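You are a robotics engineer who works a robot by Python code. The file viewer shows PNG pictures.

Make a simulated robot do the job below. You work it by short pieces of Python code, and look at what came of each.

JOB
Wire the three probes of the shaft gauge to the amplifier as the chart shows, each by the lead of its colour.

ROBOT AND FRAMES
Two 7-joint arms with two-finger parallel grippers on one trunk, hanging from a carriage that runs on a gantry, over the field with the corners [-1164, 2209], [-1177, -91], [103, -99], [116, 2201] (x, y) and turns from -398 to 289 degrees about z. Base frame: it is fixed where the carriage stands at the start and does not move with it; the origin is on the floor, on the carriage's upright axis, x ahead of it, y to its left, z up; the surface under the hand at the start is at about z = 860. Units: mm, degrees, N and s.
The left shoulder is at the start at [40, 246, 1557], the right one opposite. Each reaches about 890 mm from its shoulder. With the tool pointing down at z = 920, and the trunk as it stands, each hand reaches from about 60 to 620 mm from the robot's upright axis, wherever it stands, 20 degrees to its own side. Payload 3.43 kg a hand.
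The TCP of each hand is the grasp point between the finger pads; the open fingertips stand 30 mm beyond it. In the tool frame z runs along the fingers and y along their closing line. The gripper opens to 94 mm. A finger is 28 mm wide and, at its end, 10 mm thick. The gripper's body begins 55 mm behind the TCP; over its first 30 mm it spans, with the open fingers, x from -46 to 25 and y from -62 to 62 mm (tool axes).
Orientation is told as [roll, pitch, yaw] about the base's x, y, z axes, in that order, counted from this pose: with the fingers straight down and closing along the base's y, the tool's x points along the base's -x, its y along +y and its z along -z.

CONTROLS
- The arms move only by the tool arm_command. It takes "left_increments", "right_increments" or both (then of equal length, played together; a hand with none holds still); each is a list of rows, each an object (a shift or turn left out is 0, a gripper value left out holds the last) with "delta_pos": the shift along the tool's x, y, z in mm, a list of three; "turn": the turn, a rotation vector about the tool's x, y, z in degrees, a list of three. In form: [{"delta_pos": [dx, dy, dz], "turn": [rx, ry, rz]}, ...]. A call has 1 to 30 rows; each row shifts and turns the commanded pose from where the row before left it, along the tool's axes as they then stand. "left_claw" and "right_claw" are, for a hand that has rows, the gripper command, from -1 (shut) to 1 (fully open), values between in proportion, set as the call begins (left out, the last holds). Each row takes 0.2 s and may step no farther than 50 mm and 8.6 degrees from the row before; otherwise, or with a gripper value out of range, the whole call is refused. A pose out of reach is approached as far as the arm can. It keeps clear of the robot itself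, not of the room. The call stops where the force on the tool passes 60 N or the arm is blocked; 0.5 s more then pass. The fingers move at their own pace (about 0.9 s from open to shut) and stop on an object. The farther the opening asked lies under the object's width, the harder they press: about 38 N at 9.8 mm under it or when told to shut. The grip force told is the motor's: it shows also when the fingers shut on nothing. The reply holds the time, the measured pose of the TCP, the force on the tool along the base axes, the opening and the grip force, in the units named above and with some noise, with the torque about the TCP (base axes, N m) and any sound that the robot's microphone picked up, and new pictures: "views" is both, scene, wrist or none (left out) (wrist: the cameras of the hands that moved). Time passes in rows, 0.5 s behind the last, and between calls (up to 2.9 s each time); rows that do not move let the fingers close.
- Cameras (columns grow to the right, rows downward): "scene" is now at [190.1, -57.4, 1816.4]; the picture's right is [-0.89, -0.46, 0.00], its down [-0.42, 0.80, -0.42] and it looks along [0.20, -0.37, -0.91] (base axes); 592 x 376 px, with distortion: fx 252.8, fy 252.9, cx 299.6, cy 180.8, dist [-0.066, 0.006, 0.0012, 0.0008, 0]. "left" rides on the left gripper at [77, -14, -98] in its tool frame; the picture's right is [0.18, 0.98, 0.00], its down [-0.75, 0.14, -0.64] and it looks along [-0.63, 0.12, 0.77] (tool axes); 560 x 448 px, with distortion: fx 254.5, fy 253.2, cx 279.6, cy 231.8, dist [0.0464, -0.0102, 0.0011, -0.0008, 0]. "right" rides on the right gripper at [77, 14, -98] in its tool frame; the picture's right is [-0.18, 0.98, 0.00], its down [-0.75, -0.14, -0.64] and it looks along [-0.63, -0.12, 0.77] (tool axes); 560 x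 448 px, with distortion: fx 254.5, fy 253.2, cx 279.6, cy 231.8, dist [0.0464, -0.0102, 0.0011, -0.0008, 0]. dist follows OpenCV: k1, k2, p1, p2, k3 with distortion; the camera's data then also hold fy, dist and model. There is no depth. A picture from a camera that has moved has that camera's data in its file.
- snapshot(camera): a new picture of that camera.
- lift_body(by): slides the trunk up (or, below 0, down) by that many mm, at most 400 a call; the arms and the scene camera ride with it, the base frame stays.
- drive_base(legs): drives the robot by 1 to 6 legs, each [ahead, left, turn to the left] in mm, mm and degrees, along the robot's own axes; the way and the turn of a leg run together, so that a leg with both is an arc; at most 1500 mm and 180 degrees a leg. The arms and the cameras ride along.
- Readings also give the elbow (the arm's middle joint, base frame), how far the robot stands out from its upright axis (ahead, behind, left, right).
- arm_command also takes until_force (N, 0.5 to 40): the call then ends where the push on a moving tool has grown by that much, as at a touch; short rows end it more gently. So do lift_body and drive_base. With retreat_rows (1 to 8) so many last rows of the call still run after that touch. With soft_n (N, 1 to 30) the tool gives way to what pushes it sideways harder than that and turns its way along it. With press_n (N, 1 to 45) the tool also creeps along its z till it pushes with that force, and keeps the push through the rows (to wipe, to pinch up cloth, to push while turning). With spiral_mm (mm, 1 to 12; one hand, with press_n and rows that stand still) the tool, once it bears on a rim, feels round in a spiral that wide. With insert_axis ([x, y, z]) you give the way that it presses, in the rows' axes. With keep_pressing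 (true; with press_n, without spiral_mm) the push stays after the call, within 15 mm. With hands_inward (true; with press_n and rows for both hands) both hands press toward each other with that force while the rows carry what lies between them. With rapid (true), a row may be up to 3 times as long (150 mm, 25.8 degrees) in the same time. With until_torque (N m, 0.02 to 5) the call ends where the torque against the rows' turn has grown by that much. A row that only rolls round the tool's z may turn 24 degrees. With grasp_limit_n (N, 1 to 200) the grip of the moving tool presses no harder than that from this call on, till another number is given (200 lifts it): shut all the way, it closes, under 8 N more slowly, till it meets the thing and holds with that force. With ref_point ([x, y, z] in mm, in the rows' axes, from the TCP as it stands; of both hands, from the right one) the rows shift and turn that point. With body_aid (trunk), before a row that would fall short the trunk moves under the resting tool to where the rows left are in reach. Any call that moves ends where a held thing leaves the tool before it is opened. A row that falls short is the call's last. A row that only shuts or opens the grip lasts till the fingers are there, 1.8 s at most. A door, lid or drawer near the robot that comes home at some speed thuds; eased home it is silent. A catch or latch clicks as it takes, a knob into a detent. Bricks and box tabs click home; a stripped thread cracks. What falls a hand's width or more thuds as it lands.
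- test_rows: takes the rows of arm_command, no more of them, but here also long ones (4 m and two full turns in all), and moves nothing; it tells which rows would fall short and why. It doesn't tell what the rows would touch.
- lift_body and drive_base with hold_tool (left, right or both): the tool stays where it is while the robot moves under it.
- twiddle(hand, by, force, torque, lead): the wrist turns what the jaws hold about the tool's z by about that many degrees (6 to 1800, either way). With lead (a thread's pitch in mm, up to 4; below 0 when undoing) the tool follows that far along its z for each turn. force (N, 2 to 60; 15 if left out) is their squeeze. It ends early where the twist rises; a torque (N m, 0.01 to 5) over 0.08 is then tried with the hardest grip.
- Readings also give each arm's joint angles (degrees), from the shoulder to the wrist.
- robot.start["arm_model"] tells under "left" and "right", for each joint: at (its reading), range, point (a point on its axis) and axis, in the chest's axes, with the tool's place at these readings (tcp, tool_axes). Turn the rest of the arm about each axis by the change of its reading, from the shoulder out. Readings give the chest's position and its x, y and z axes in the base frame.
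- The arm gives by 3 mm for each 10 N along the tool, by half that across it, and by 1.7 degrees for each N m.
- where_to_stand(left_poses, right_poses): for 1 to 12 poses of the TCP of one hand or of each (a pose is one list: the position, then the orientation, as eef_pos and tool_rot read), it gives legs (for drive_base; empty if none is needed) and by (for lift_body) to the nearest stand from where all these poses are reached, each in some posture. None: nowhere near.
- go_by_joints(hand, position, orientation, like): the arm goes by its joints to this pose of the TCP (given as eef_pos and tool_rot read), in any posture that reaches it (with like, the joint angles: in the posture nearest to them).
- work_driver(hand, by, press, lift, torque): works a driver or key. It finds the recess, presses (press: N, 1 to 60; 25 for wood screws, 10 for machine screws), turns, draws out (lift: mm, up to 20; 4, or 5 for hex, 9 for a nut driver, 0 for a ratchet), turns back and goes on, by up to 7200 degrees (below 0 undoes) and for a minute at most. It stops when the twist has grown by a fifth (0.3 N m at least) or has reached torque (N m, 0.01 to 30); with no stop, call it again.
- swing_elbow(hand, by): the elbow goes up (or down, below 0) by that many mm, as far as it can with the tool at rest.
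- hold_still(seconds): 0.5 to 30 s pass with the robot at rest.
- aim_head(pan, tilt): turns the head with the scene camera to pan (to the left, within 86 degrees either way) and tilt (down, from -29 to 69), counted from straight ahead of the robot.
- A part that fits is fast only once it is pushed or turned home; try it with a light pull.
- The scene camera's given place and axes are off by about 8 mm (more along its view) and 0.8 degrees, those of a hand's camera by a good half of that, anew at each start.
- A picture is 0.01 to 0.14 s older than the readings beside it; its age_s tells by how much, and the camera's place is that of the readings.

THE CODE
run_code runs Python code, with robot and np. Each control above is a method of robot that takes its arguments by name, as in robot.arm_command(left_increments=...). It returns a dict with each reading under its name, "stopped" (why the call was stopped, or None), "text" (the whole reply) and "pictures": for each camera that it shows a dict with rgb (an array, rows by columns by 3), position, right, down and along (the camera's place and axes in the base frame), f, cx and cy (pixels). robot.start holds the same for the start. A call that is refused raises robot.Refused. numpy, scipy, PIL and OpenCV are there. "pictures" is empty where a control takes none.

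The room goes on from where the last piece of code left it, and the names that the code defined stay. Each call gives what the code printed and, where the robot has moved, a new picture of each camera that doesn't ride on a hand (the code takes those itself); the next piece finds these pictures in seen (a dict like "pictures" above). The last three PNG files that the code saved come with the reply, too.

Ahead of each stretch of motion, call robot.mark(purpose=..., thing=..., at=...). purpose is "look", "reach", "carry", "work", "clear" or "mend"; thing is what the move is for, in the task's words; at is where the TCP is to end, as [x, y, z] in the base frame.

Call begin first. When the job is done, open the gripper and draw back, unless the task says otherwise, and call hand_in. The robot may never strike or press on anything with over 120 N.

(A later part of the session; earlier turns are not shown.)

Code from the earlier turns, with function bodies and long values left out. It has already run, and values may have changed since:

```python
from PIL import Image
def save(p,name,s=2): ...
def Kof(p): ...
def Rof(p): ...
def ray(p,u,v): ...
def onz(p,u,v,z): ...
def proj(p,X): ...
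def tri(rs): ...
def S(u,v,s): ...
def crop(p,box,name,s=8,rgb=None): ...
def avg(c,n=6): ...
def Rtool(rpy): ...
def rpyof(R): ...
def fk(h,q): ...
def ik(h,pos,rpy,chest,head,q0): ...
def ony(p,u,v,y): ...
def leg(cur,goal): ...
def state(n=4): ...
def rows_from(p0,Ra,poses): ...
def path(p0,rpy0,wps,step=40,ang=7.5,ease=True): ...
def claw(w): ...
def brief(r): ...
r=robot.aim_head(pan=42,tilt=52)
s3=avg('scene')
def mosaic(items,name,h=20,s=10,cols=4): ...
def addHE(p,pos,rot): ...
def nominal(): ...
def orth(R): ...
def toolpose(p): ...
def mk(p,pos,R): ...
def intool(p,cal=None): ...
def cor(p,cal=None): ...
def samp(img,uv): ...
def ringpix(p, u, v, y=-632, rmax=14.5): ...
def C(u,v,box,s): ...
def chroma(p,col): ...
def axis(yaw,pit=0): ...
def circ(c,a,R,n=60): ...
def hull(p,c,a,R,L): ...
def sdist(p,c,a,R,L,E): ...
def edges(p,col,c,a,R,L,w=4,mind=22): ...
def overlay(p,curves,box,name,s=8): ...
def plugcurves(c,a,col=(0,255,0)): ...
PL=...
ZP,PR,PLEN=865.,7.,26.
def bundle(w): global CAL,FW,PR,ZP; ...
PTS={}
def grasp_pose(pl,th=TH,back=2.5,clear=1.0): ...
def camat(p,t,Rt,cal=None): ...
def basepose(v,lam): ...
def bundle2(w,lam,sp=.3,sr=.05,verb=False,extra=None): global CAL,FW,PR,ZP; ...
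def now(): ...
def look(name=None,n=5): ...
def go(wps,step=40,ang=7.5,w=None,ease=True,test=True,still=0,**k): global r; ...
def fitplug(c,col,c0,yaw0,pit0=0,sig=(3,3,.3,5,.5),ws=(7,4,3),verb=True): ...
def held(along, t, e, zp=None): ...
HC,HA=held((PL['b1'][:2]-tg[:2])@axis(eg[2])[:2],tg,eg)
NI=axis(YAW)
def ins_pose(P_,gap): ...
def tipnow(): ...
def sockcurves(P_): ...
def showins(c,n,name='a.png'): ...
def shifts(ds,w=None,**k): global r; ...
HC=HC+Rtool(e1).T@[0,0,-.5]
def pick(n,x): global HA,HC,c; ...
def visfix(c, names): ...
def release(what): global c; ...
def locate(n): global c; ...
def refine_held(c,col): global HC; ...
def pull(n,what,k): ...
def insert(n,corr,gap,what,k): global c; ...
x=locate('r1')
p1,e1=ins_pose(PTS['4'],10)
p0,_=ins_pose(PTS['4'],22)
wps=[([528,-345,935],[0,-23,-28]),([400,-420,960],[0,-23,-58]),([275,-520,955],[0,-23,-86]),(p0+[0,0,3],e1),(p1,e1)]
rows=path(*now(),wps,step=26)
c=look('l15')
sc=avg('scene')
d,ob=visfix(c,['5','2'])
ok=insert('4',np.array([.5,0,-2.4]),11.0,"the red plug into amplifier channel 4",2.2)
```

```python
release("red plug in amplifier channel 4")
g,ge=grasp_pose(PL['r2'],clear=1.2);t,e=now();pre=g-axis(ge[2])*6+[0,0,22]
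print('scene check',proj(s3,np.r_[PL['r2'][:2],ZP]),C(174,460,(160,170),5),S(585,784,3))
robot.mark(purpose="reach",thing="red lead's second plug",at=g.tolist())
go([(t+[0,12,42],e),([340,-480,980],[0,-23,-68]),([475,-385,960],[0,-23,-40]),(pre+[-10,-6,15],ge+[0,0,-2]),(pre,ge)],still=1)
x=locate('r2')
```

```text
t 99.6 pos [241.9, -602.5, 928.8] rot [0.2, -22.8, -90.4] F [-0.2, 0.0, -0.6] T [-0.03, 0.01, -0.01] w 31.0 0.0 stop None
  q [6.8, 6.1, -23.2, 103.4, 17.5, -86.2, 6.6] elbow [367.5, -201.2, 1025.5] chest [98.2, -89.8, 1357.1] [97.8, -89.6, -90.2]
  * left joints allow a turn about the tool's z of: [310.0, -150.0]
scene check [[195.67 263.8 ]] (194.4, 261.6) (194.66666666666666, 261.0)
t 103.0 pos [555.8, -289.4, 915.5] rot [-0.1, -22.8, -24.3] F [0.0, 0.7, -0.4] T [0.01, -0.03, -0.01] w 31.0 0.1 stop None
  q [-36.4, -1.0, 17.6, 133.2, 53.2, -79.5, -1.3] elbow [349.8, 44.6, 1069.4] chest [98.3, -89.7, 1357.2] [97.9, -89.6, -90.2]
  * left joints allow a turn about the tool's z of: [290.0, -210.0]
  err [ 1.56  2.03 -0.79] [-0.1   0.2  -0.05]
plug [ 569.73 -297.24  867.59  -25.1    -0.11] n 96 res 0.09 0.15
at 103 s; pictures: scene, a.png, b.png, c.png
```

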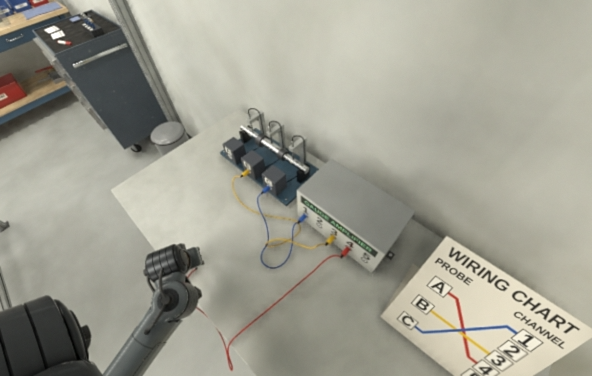

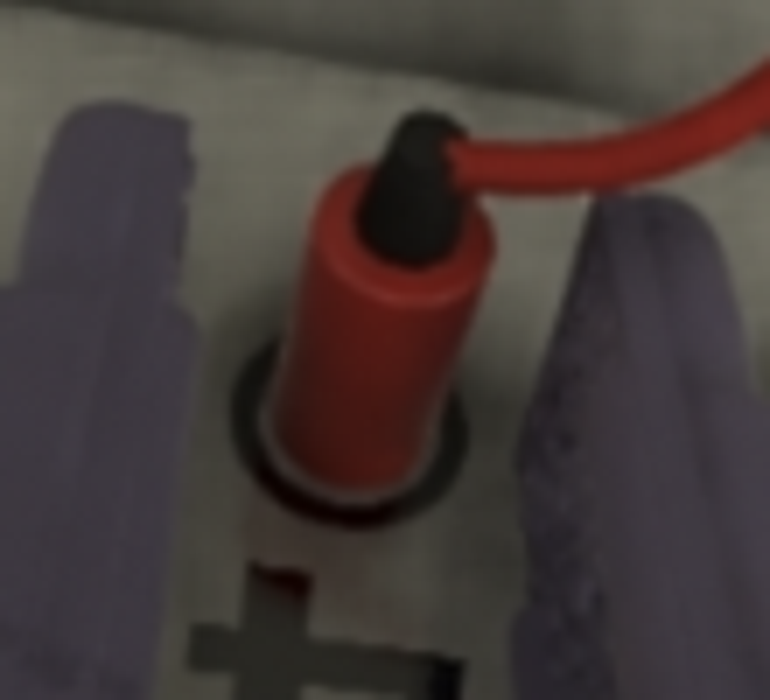

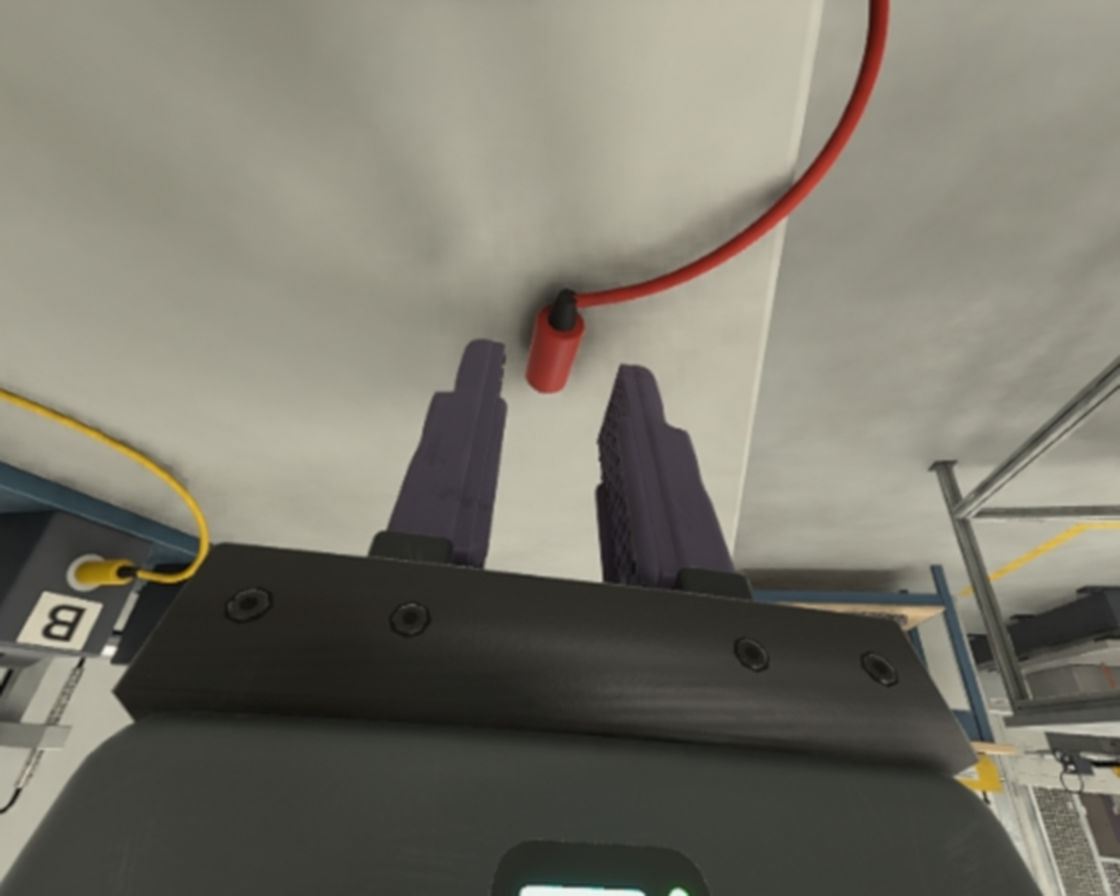

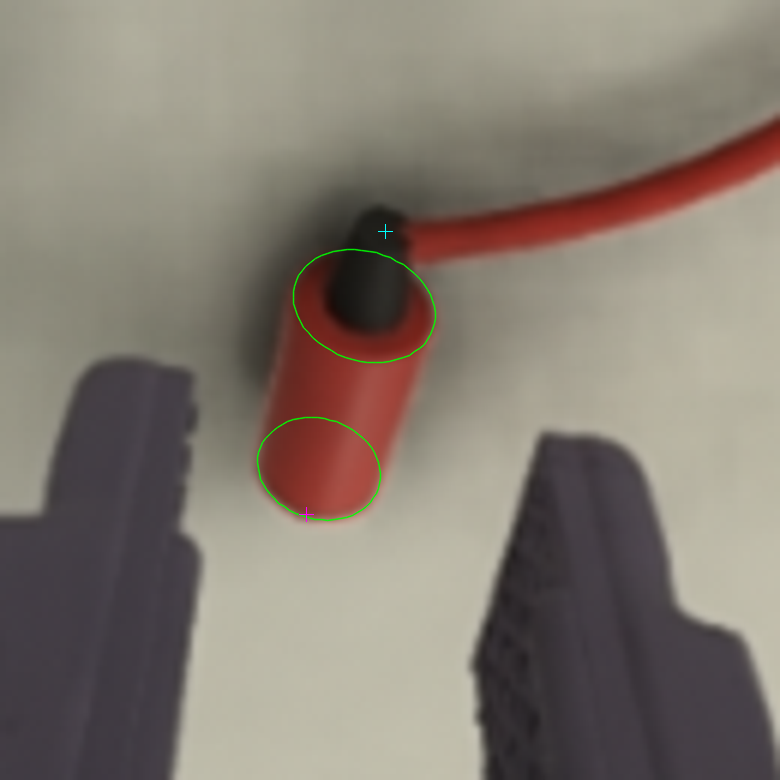

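```python
pick('r2',x);refine_held(c,'r');print(HC)
assert 11.5<r['left_grip_width']<15
overlay(intool(c),plugcurves(HC,HA),(230,140,330,250),'a.png',6)
PTS['A']=PTS['A']+[0,-.7,0]
p1,e1=ins_pose(PTS['A'],10);p0,_=ins_pose(PTS['A'],22)
robot.mark(purpose="carry",thing="red lead's second plug to probe A",at=p1.tolist())
go([([575,-305,935],[0,-23,-27]),([715,-420,985],[0,-23,-58])],step=25,still=1)
c=look();overlay(intool(c),plugcurves(HC,HA),(230,140,330,250),'b.png',6)
sc=avg('scene');crop(sc,(140,130,400,376),'c.png',4)
```

```text
t 105.1 pos [558.9, -293.8, 894.9] rot [0.0, -22.8, -24.7] F [0.9, 0.3, 0.1] T [-0.01, 0.0, 0.03] w 31.0 0.0 stop None
  q [-35.8, -8.0, 25.3, 130.6, 27.6, -76.0, 13.9] elbow [310.1, 44.9, 1064.9] chest [98.2, -89.8, 1356.8] [97.9, -89.6, -90.2]
  * left joints allow a turn about the tool's z of: [360.0, -30.0]
  err [ 0.99 -2.1   0.61] [0.  0.2 0.4]
plug [ 570.29 -298.11  867.59  -24.93   -0.01] n 99 res -0.01 0.14
left to go [-0.46  1.19 -0.61]
t 106.0 pos [557.9, -293.5, 894.8] rot [-0.3, -23.2, -25.1] F [-0.3, -0.2, 1.3] T [-0.04, 0.01, 0.0] w 13.3 37.5 stop None
  q [-35.7, -9.4, 26.0, 130.7, 26.6, -75.1, 13.2] elbow [303.4, 43.7, 1067.7] chest [98.2, -89.7, 1356.8] [97.8, -89.6, -90.2]
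  * left_mean force: [0.53, -0.05, 0.21]
  * left joints allow a turn about the tool's z of: [360.0, -30.0]
held [-1.08  0.   30.91] [-0.92  0.    0.39]
rim shift -0.8743137799289507 6
rim shift -0.0027824452962586497 7
[-1.84  0.   30.47]
t 108.7 pos [715.8, -420.6, 983.3] rot [0.4, -23.0, -57.9] F [-1.1, 0.5, -0.3] T [0.01, -0.02, 0.02] w 13.3 37.7 stop None
  q [10.1, 1.0, 57.6, 111.0, 14.9, -96.5, -40.6] elbow [373.5, -208.2, 1029.2] chest [98.0, -89.4, 1355.9] [97.8, -89.6, -90.2]
  * left joints allow a turn about the tool's z of: [190.0, -250.0]
  err [ 0.8 -0.6 -1.7] [0.4 0.  0.1]
at 109 s; pictures: scene, a.png, b.png, c.png
```

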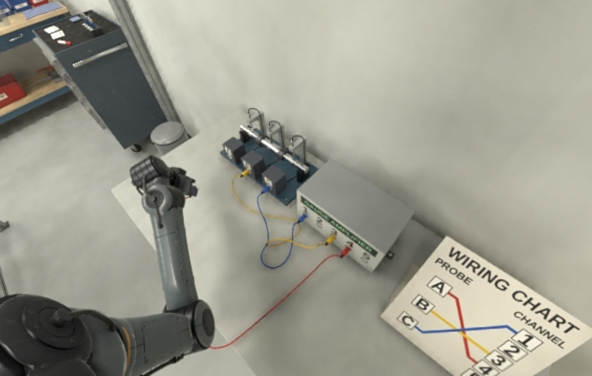

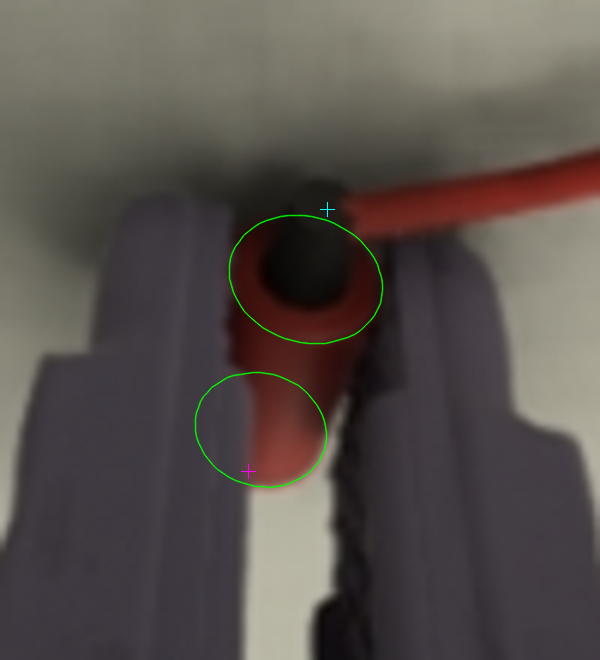

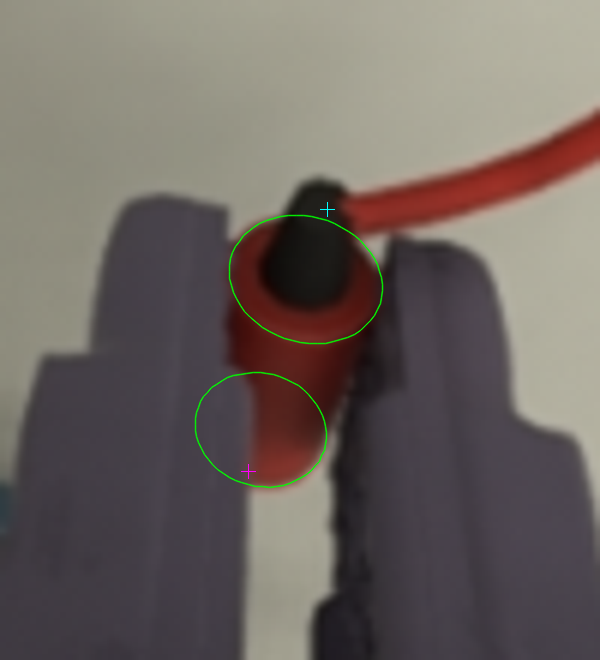

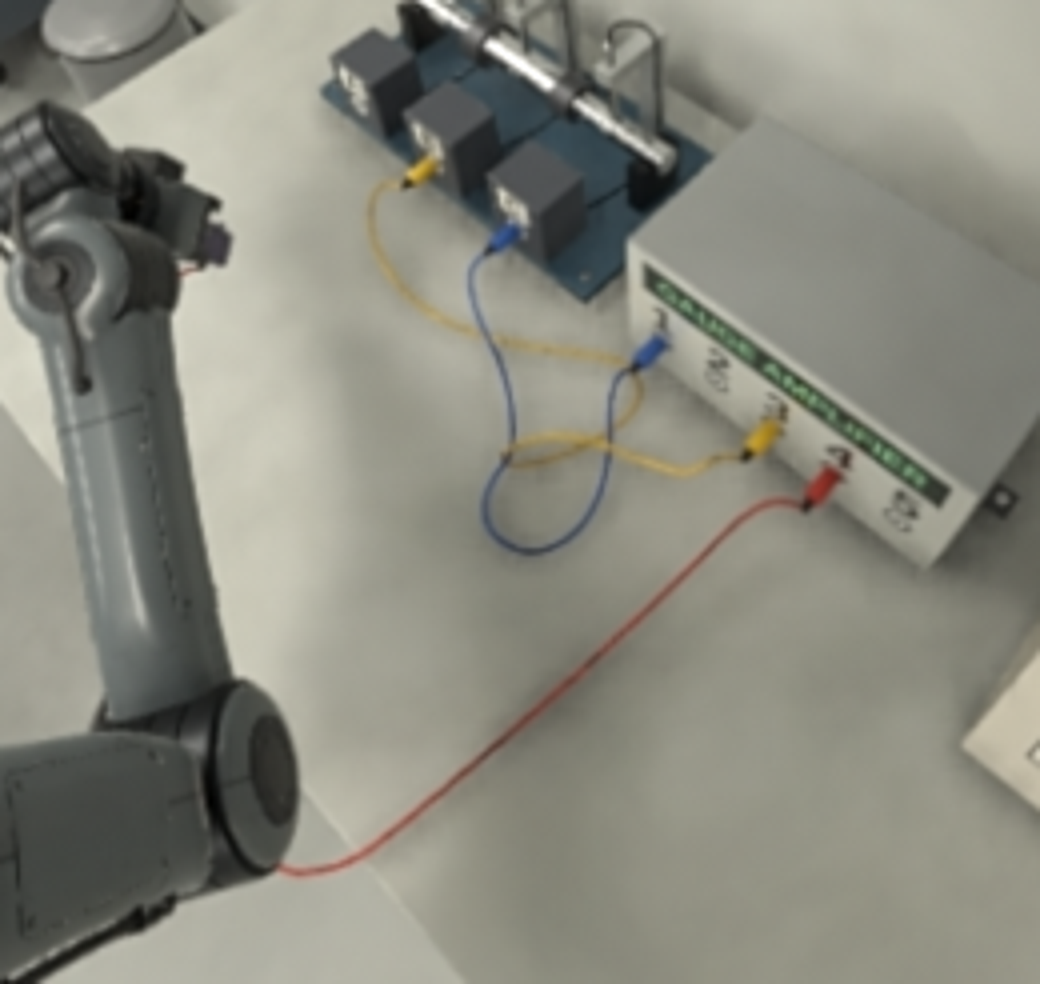

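```python
go([([785,-520,975],[0,-23,-84]),(p0+[0,0,3],e1),(p1+[0,0,-.8],e1)],step=20,still=1)
c=look('l16');print('tip-sock',tipnow()-PTS['A'])
showins(c,'A');overlay(c,sum([sockcurves(PTS[n]) for n in 'AB'],[]),(0,0,560,330),'b.png',2)
sc=avg('scene');crop(sc,(140,130,400,376),'c.png',4)
```

```text
t 111.7 pos [796.5, -584.4, 933.4] rot [-0.1, -22.9, -90.5] F [-0.2, 0.2, 0.2] T [0.04, 0.0, -0.05] w 13.3 38.1 stop None
  q [35.0, 21.0, 59.3, 58.4, 0.1, -82.5, -61.6] elbow [493.2, -319.8, 1114.1] chest [98.1, -89.5, 1355.9] [97.8, -89.6, -90.2]
  * left joints allow a turn about the tool's z of: [240.0, -360.0]
  err [-3.62  0.69  1.88] [-0.1   0.3  -0.15]
tip-sock [-3.72 10.83  0.89]
at 112 s; pictures: scene, a.png, b.png, c.png
```

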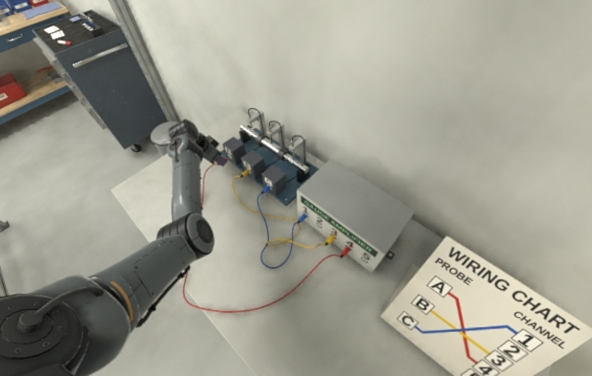

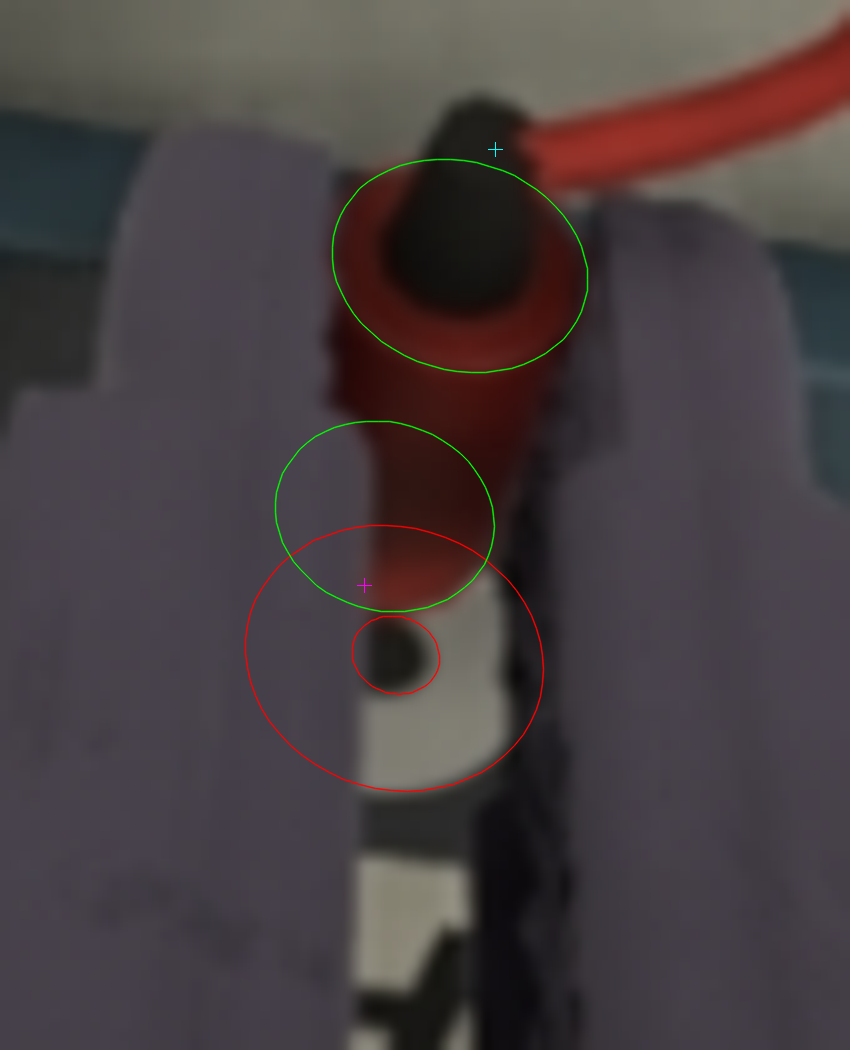

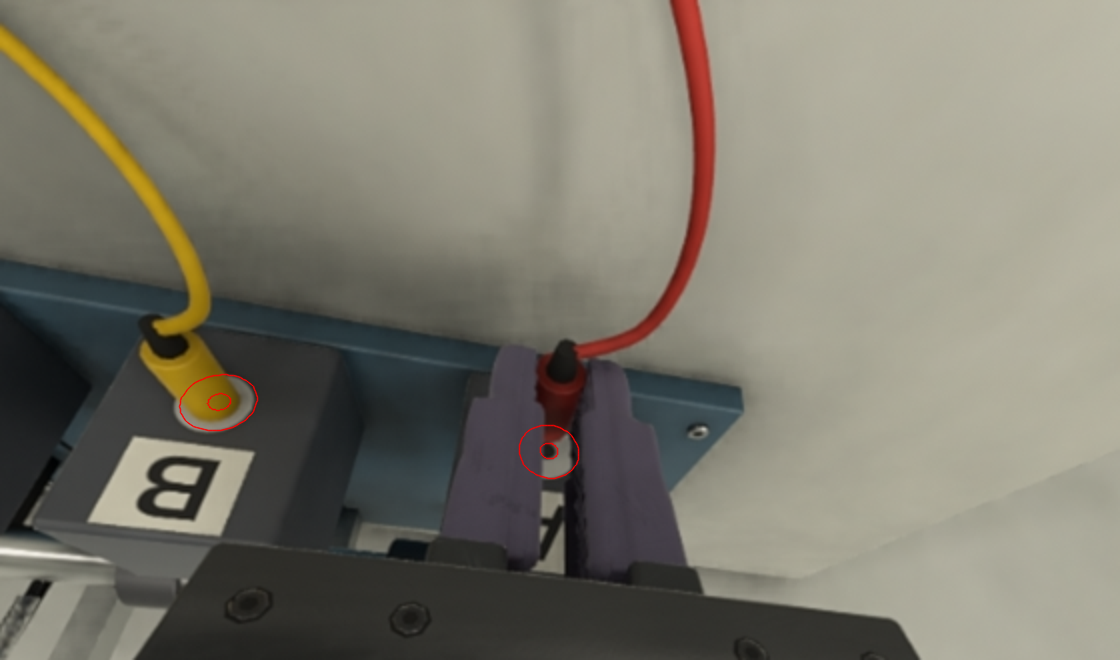

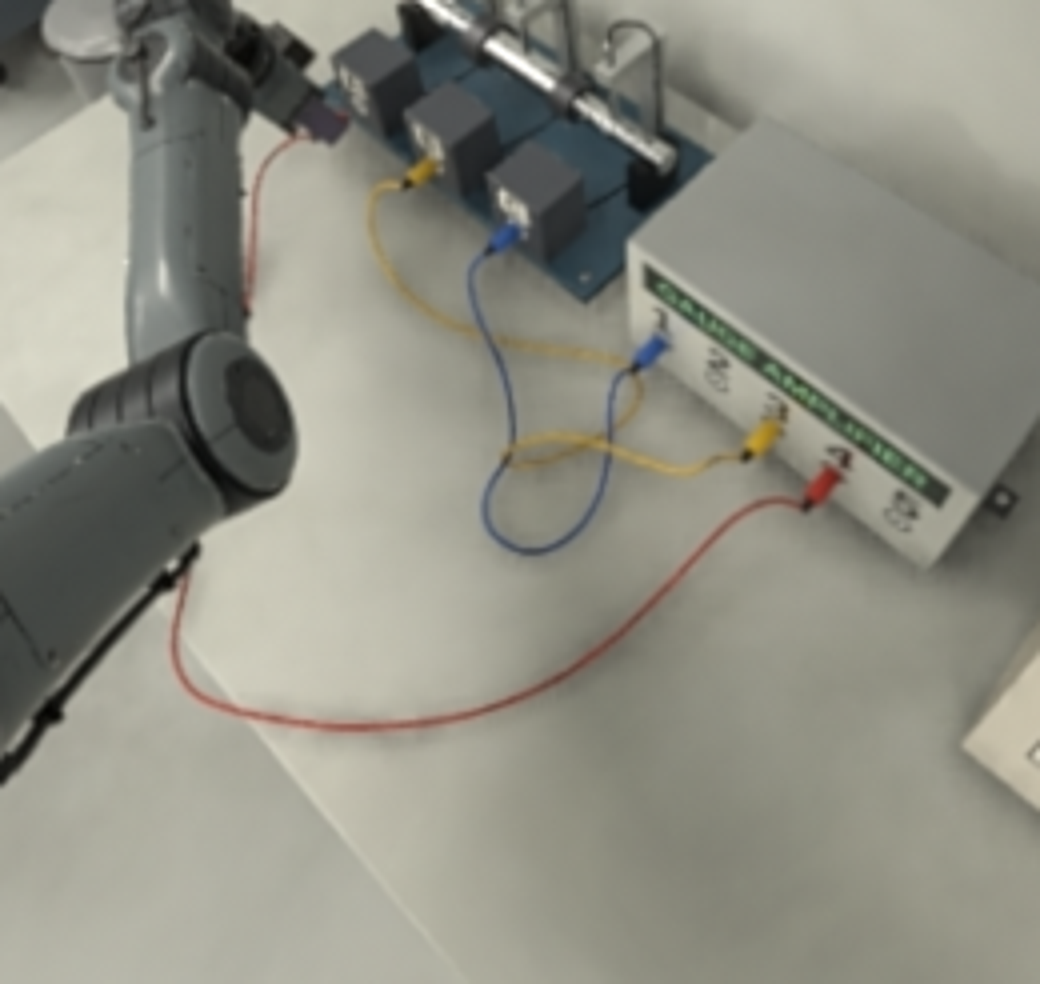

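```python
robot.mark(purpose="work",thing="push the red plug into probe A",at=ins_pose(PTS['A'],-9)[0].tolist())
shifts([NI*4+[2.6,0,-.3],NI*3])
c=look();print('tip-sock',tipnow()-PTS['A']);showins(c,'A')
overlay(c,sum([sockcurves(PTS[n]) for n in 'AB'],[]),(50,150,400,280),'b.png',4)
```

```text
t 112.4 pos [800.7, -591.3, 932.4] rot [-0.2, -22.8, -90.5] F [-0.3, -0.2, -1.0] T [0.01, -0.01, 0.01] w 13.3 38.1 stop None
  q [35.9, 22.1, 58.5, 55.7, 0.2, -81.4, -61.2] elbow [494.1, -324.4, 1120.7] chest [97.9, -89.5, 1355.9] [97.8, -89.6, -90.2]
  * left joints allow a turn about the tool's z of: [270.0, -360.0]
tip-sock [ 0.41  3.98 -0.17]
at 112 s; pictures: scene, a.png, b.png
```

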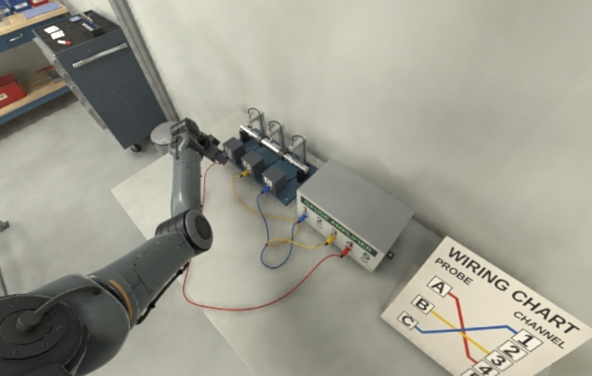

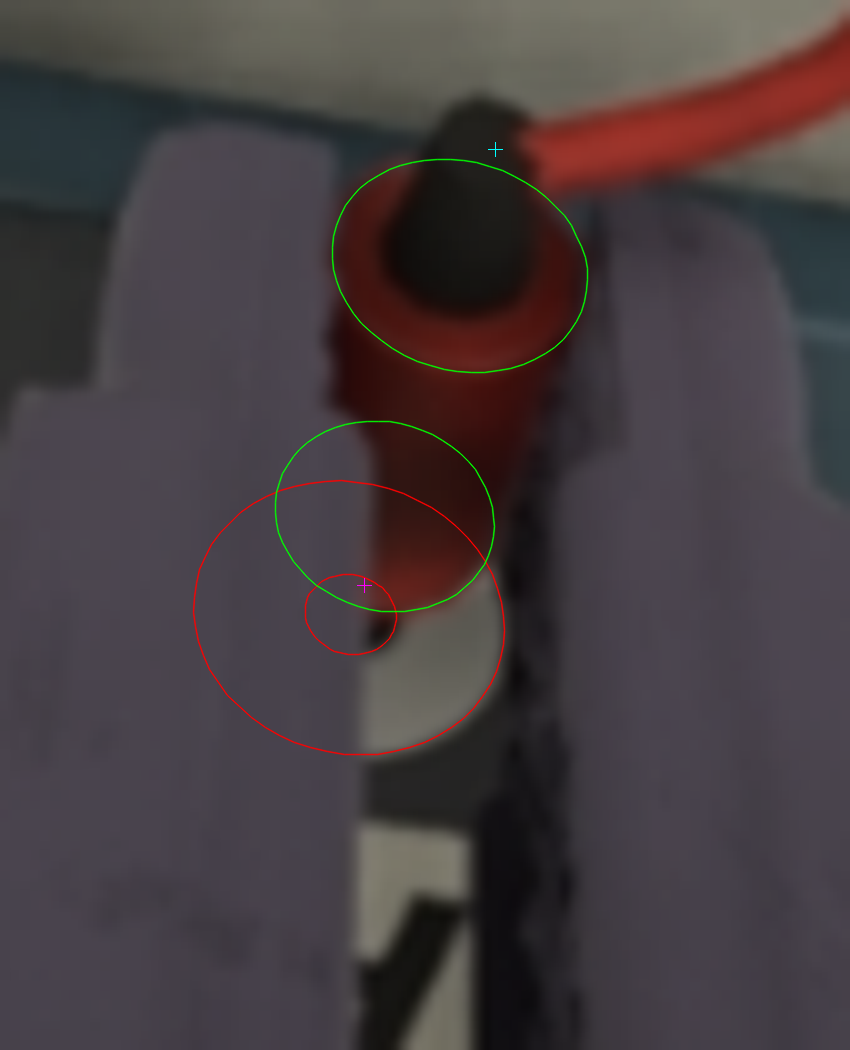

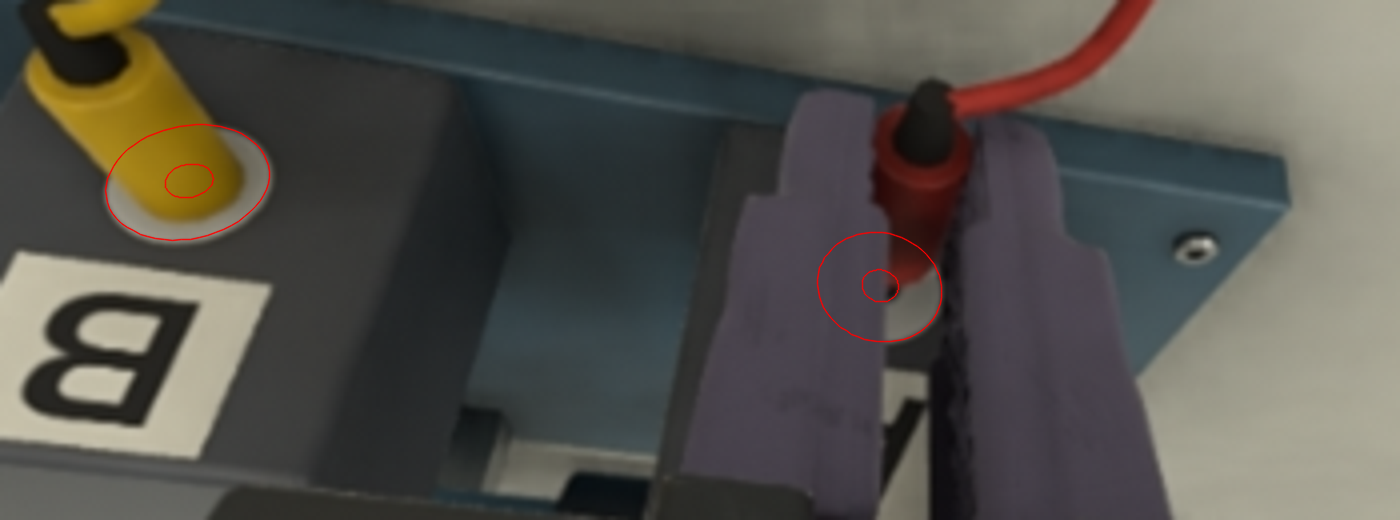

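```python
shifts([NI*1.72]*12,until_force=19)
d=tipnow()-PTS['A'];print('tip-sock',d);c=look();showins(c,'A')
if 'snap' in r['text'] and d[1]<-6.5 and not r['stopped']:
    print(pull('A',"the red plug in probe A",1.6))
```

```text
t 115.6 pos [800.8, -604.7, 932.1] rot [-0.6, -22.1, -90.5] F [-1.5, 7.2, 0.3] T [0.16, 0.08, -0.05] w 13.3 38.1 stop stopped in row 12 (left hand): the force on the tool changed by as much as was asked; the commanded pose now lies on the row's line, as far along as the tool got
  q [38.0, 24.0, 56.0, 50.9, 0.8, -79.9, -60.0] elbow [503.1, -326.7, 1130.8] chest [98.8, -89.4, 1355.5] [97.9, -89.7, -90.2]
  * left joints allow a turn about the tool's z of: [270.0, -350.0]
  * heard: snap
  * stopped in row 12 (left hand): the force on the tool changed by as much as was asked; the commanded pose now lies on the row's line, as far along as the tool got
tip-sock [ 0.24 -9.08 -0.92]
at 116 s; pictures: scene, a.png
```

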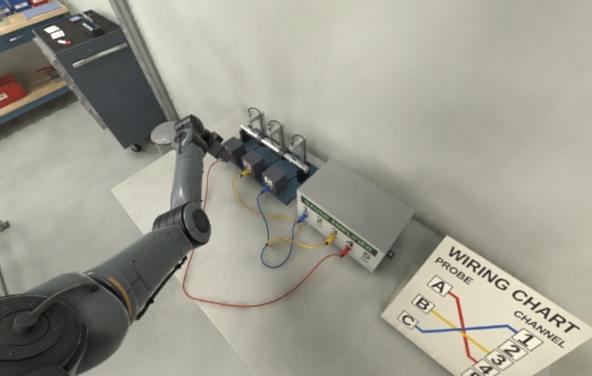

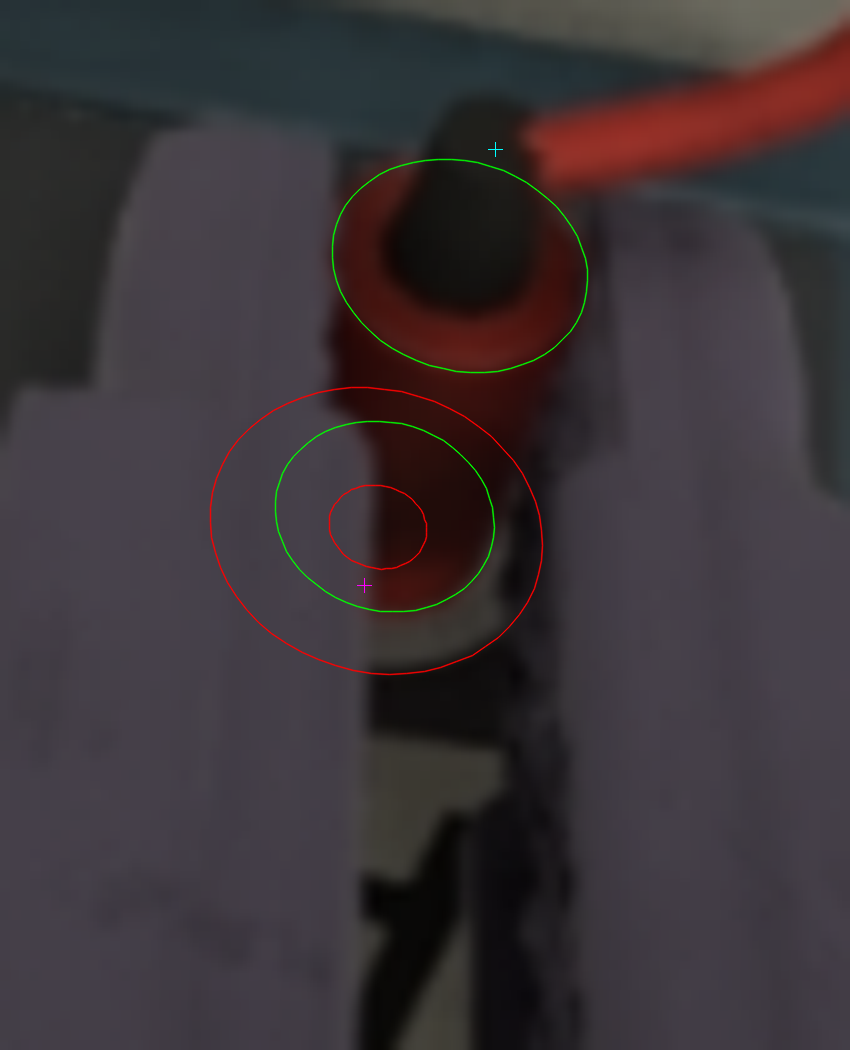

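```python
d0=tipnow()
robot.mark(purpose="work",thing="light pull on the red plug in probe A",at=now()[0].tolist())
shifts([-NI*1.5+[-.3,0,-.3],-NI*1.5+[-.3,0,-.3]])
F=r['left_force'][1]
if F>-2:
    b=min((F+3)/1.5,4.5);shifts([-NI*b/2+[0,0,-.3],-NI*b/2+[0,0,-.3],[0,0,0],[0,0,0]])
print('moved',tipnow()-d0)
```

```text
t 116.2 pos [800.0, -605.3, 932.0] rot [-0.4, -23.1, -90.5] F [-0.3, 0.8, 1.7] T [-0.02, 0.0, 0.06] w 13.3 38.3 stop None
  q [37.5, 23.2, 57.4, 52.3, 0.2, -79.6, -60.5] elbow [500.0, -327.4, 1126.1] chest [97.6, -89.2, 1355.3] [97.9, -89.7, -90.2]
  * left joints allow a turn about the tool's z of: [270.0, -350.0]
t 117.1 pos [799.9, -605.0, 931.7] rot [-0.2, -23.4, -90.5] F [0.9, -3.5, 3.0] T [-0.13, 0.01, 0.03] w 13.3 38.0 stop None
  q [37.2, 22.8, 57.9, 52.9, 0.0, -79.5, -60.6] elbow [498.7, -329.1, 1126.1] chest [97.9, -89.7, 1355.3] [97.8, -89.7, -90.2]
  * left_mean force: [0.26, -3.26, 3.03]
  * left joints allow a turn about the tool's z of: [270.0, -360.0]
moved [-0.63 -0.93  0.43]
at 117 s; pictures: scene
```

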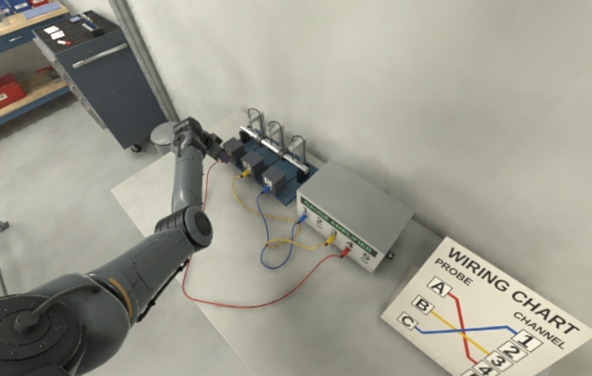

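```python
robot.mark(purpose="clear",thing="red plug in probe A",at=[700,-430,1040])
shifts([NI*1.6+[0,0,.6],[0,0,0]],w=31)
c=look();crop(c,(225,155,335,255),'a.png',7)
assert r['left_grip_width']>27
t,e=now()
go([(t+[0,12,42],e),([700,-430,1040],[0,-23,-105])],w=94,still=1)
c=look('lend');Image.fromarray(c['rgb'][:300]).rotate(180).resize((1680,900),Image.LANCZOS).save('b.png')
sc=avg('scene');crop(sc,(170,100,592,376),'c.png',4)
```

```text
t 118.2 pos [800.2, -603.0, 930.4] rot [0.0, -23.1, -90.5] F [-0.6, 0.8, 0.4] T [-0.03, 0.0, 0.01] w 31.4 0.1 stop None
  q [37.2, 23.1, 57.3, 52.6, 0.2, -79.6, -60.4] elbow [499.7, -328.2, 1124.9] chest [97.6, -89.0, 1355.3] [97.8, -89.6, -90.2]
  * left joints allow a turn about the tool's z of: [270.0, -360.0]
t 123.1 pos [700.9, -431.6, 1042.4] rot [-0.4, -23.0, -104.7] F [-0.5, -0.3, 0.0] T [-0.01, -0.02, 0.03] w 93.6 0.0 stop None
  q [-37.0, 60.8, 51.1, 99.9, -82.6, -10.5, 61.7] elbow [650.4, -64.4, 1230.5] chest [97.6, -89.5, 1357.6] [97.9, -89.7, -90.2]
  * left joints allow a turn about the tool's z of: [240.0, -110.0]
  err [ 0.9 -1.6  2.4] [-0.4  0.   0.3]
at 123 s; pictures: scene, a.png, b.png, c.png
```

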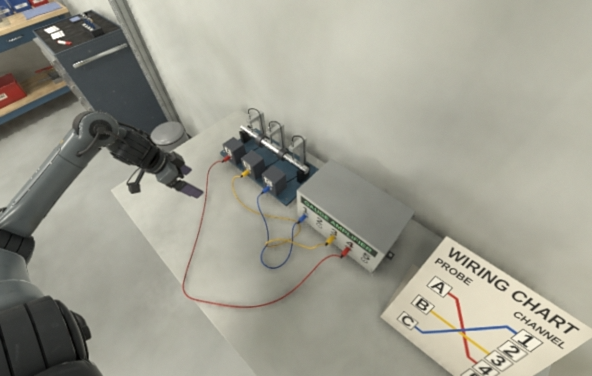

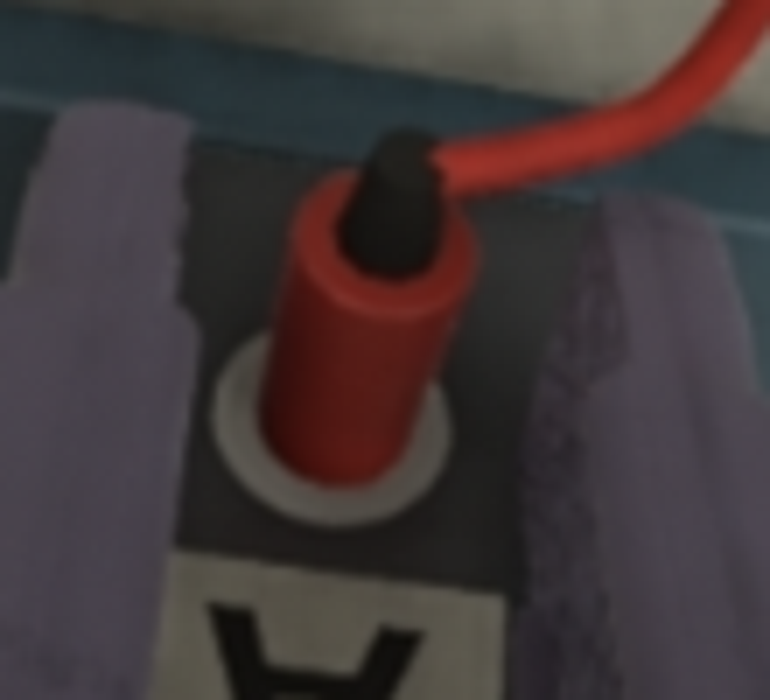

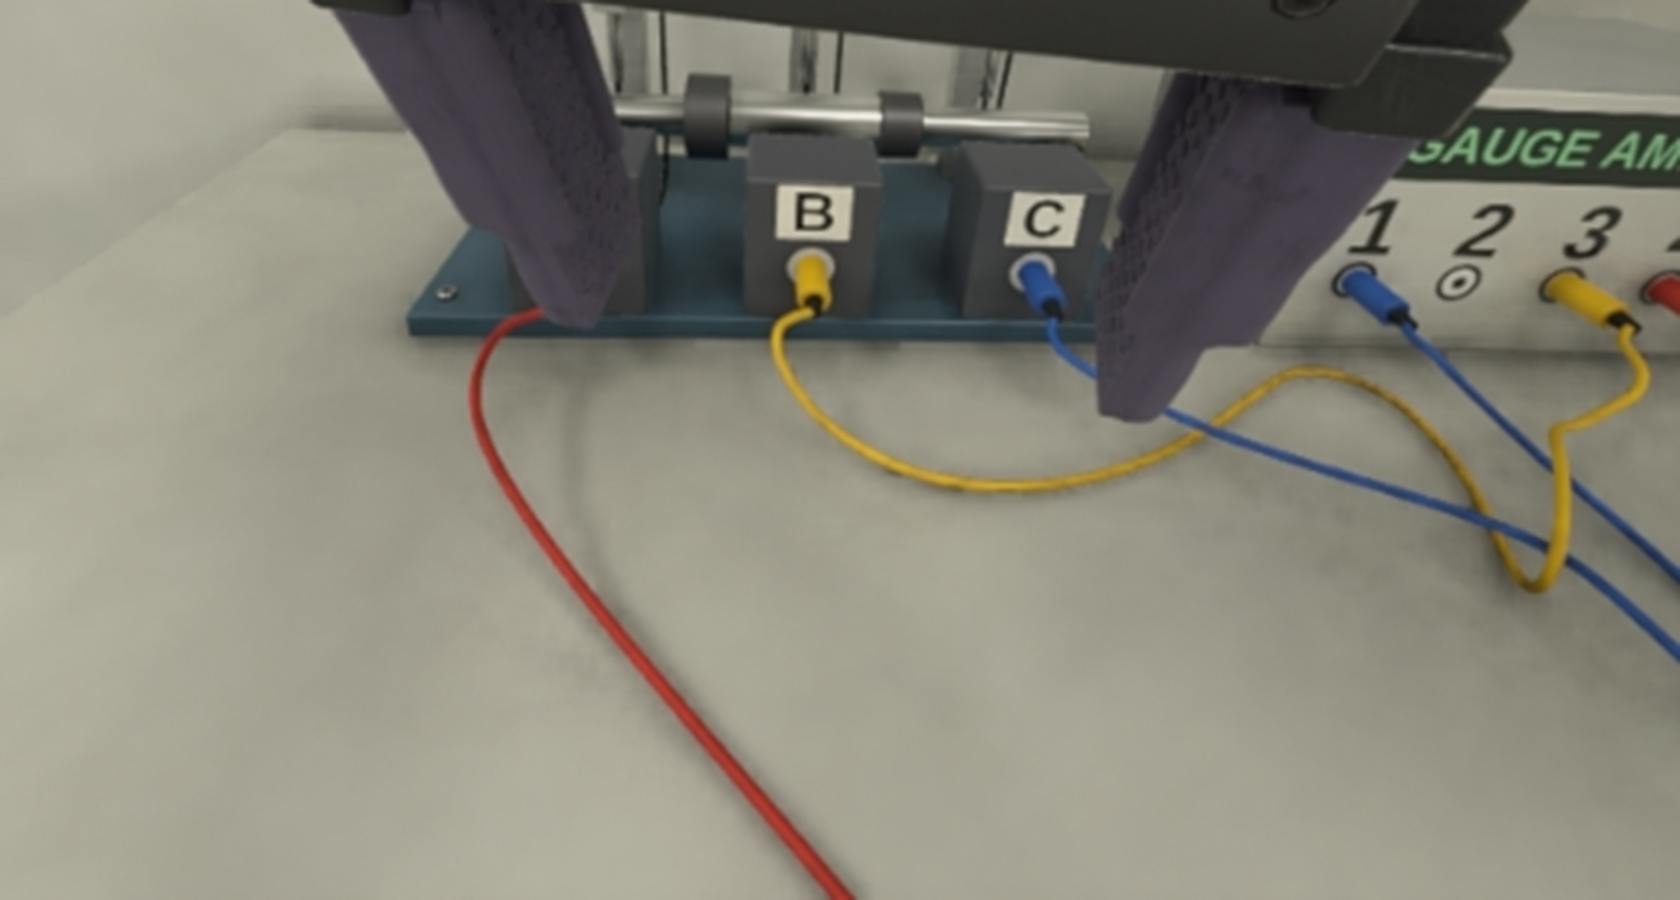

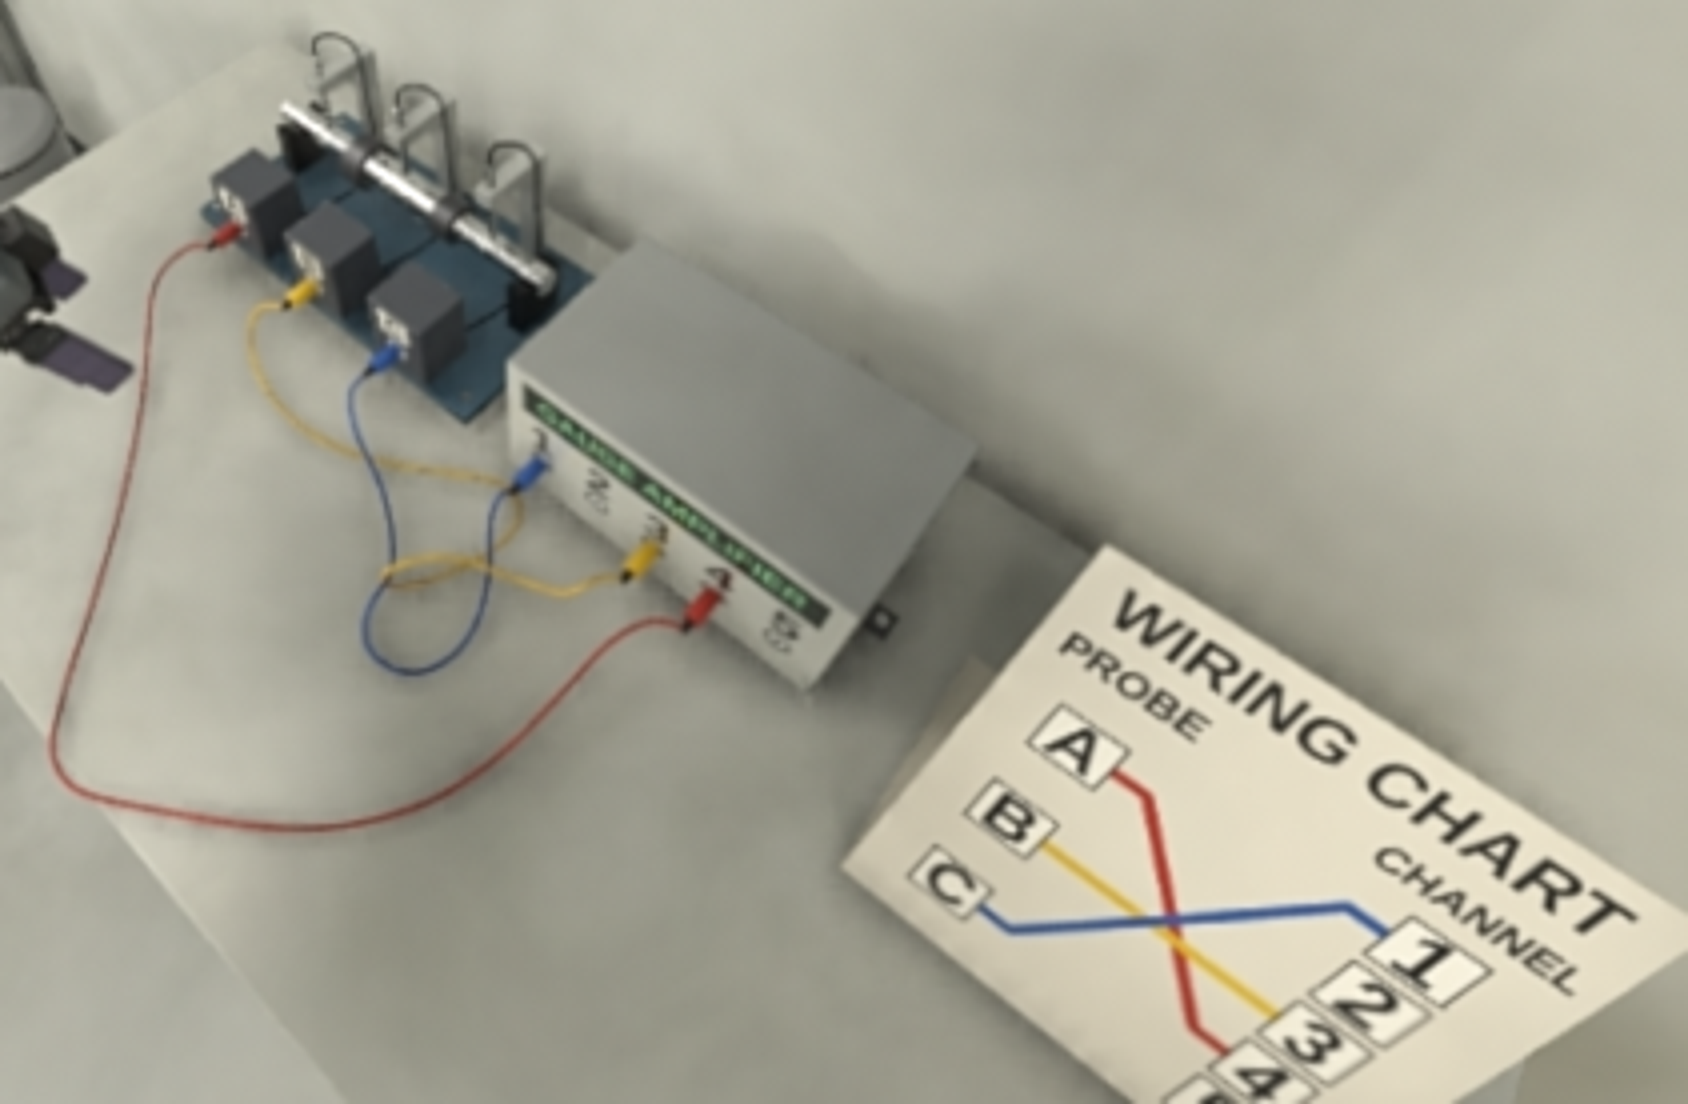

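Request:
hand_in()

```text
Handed in.
```

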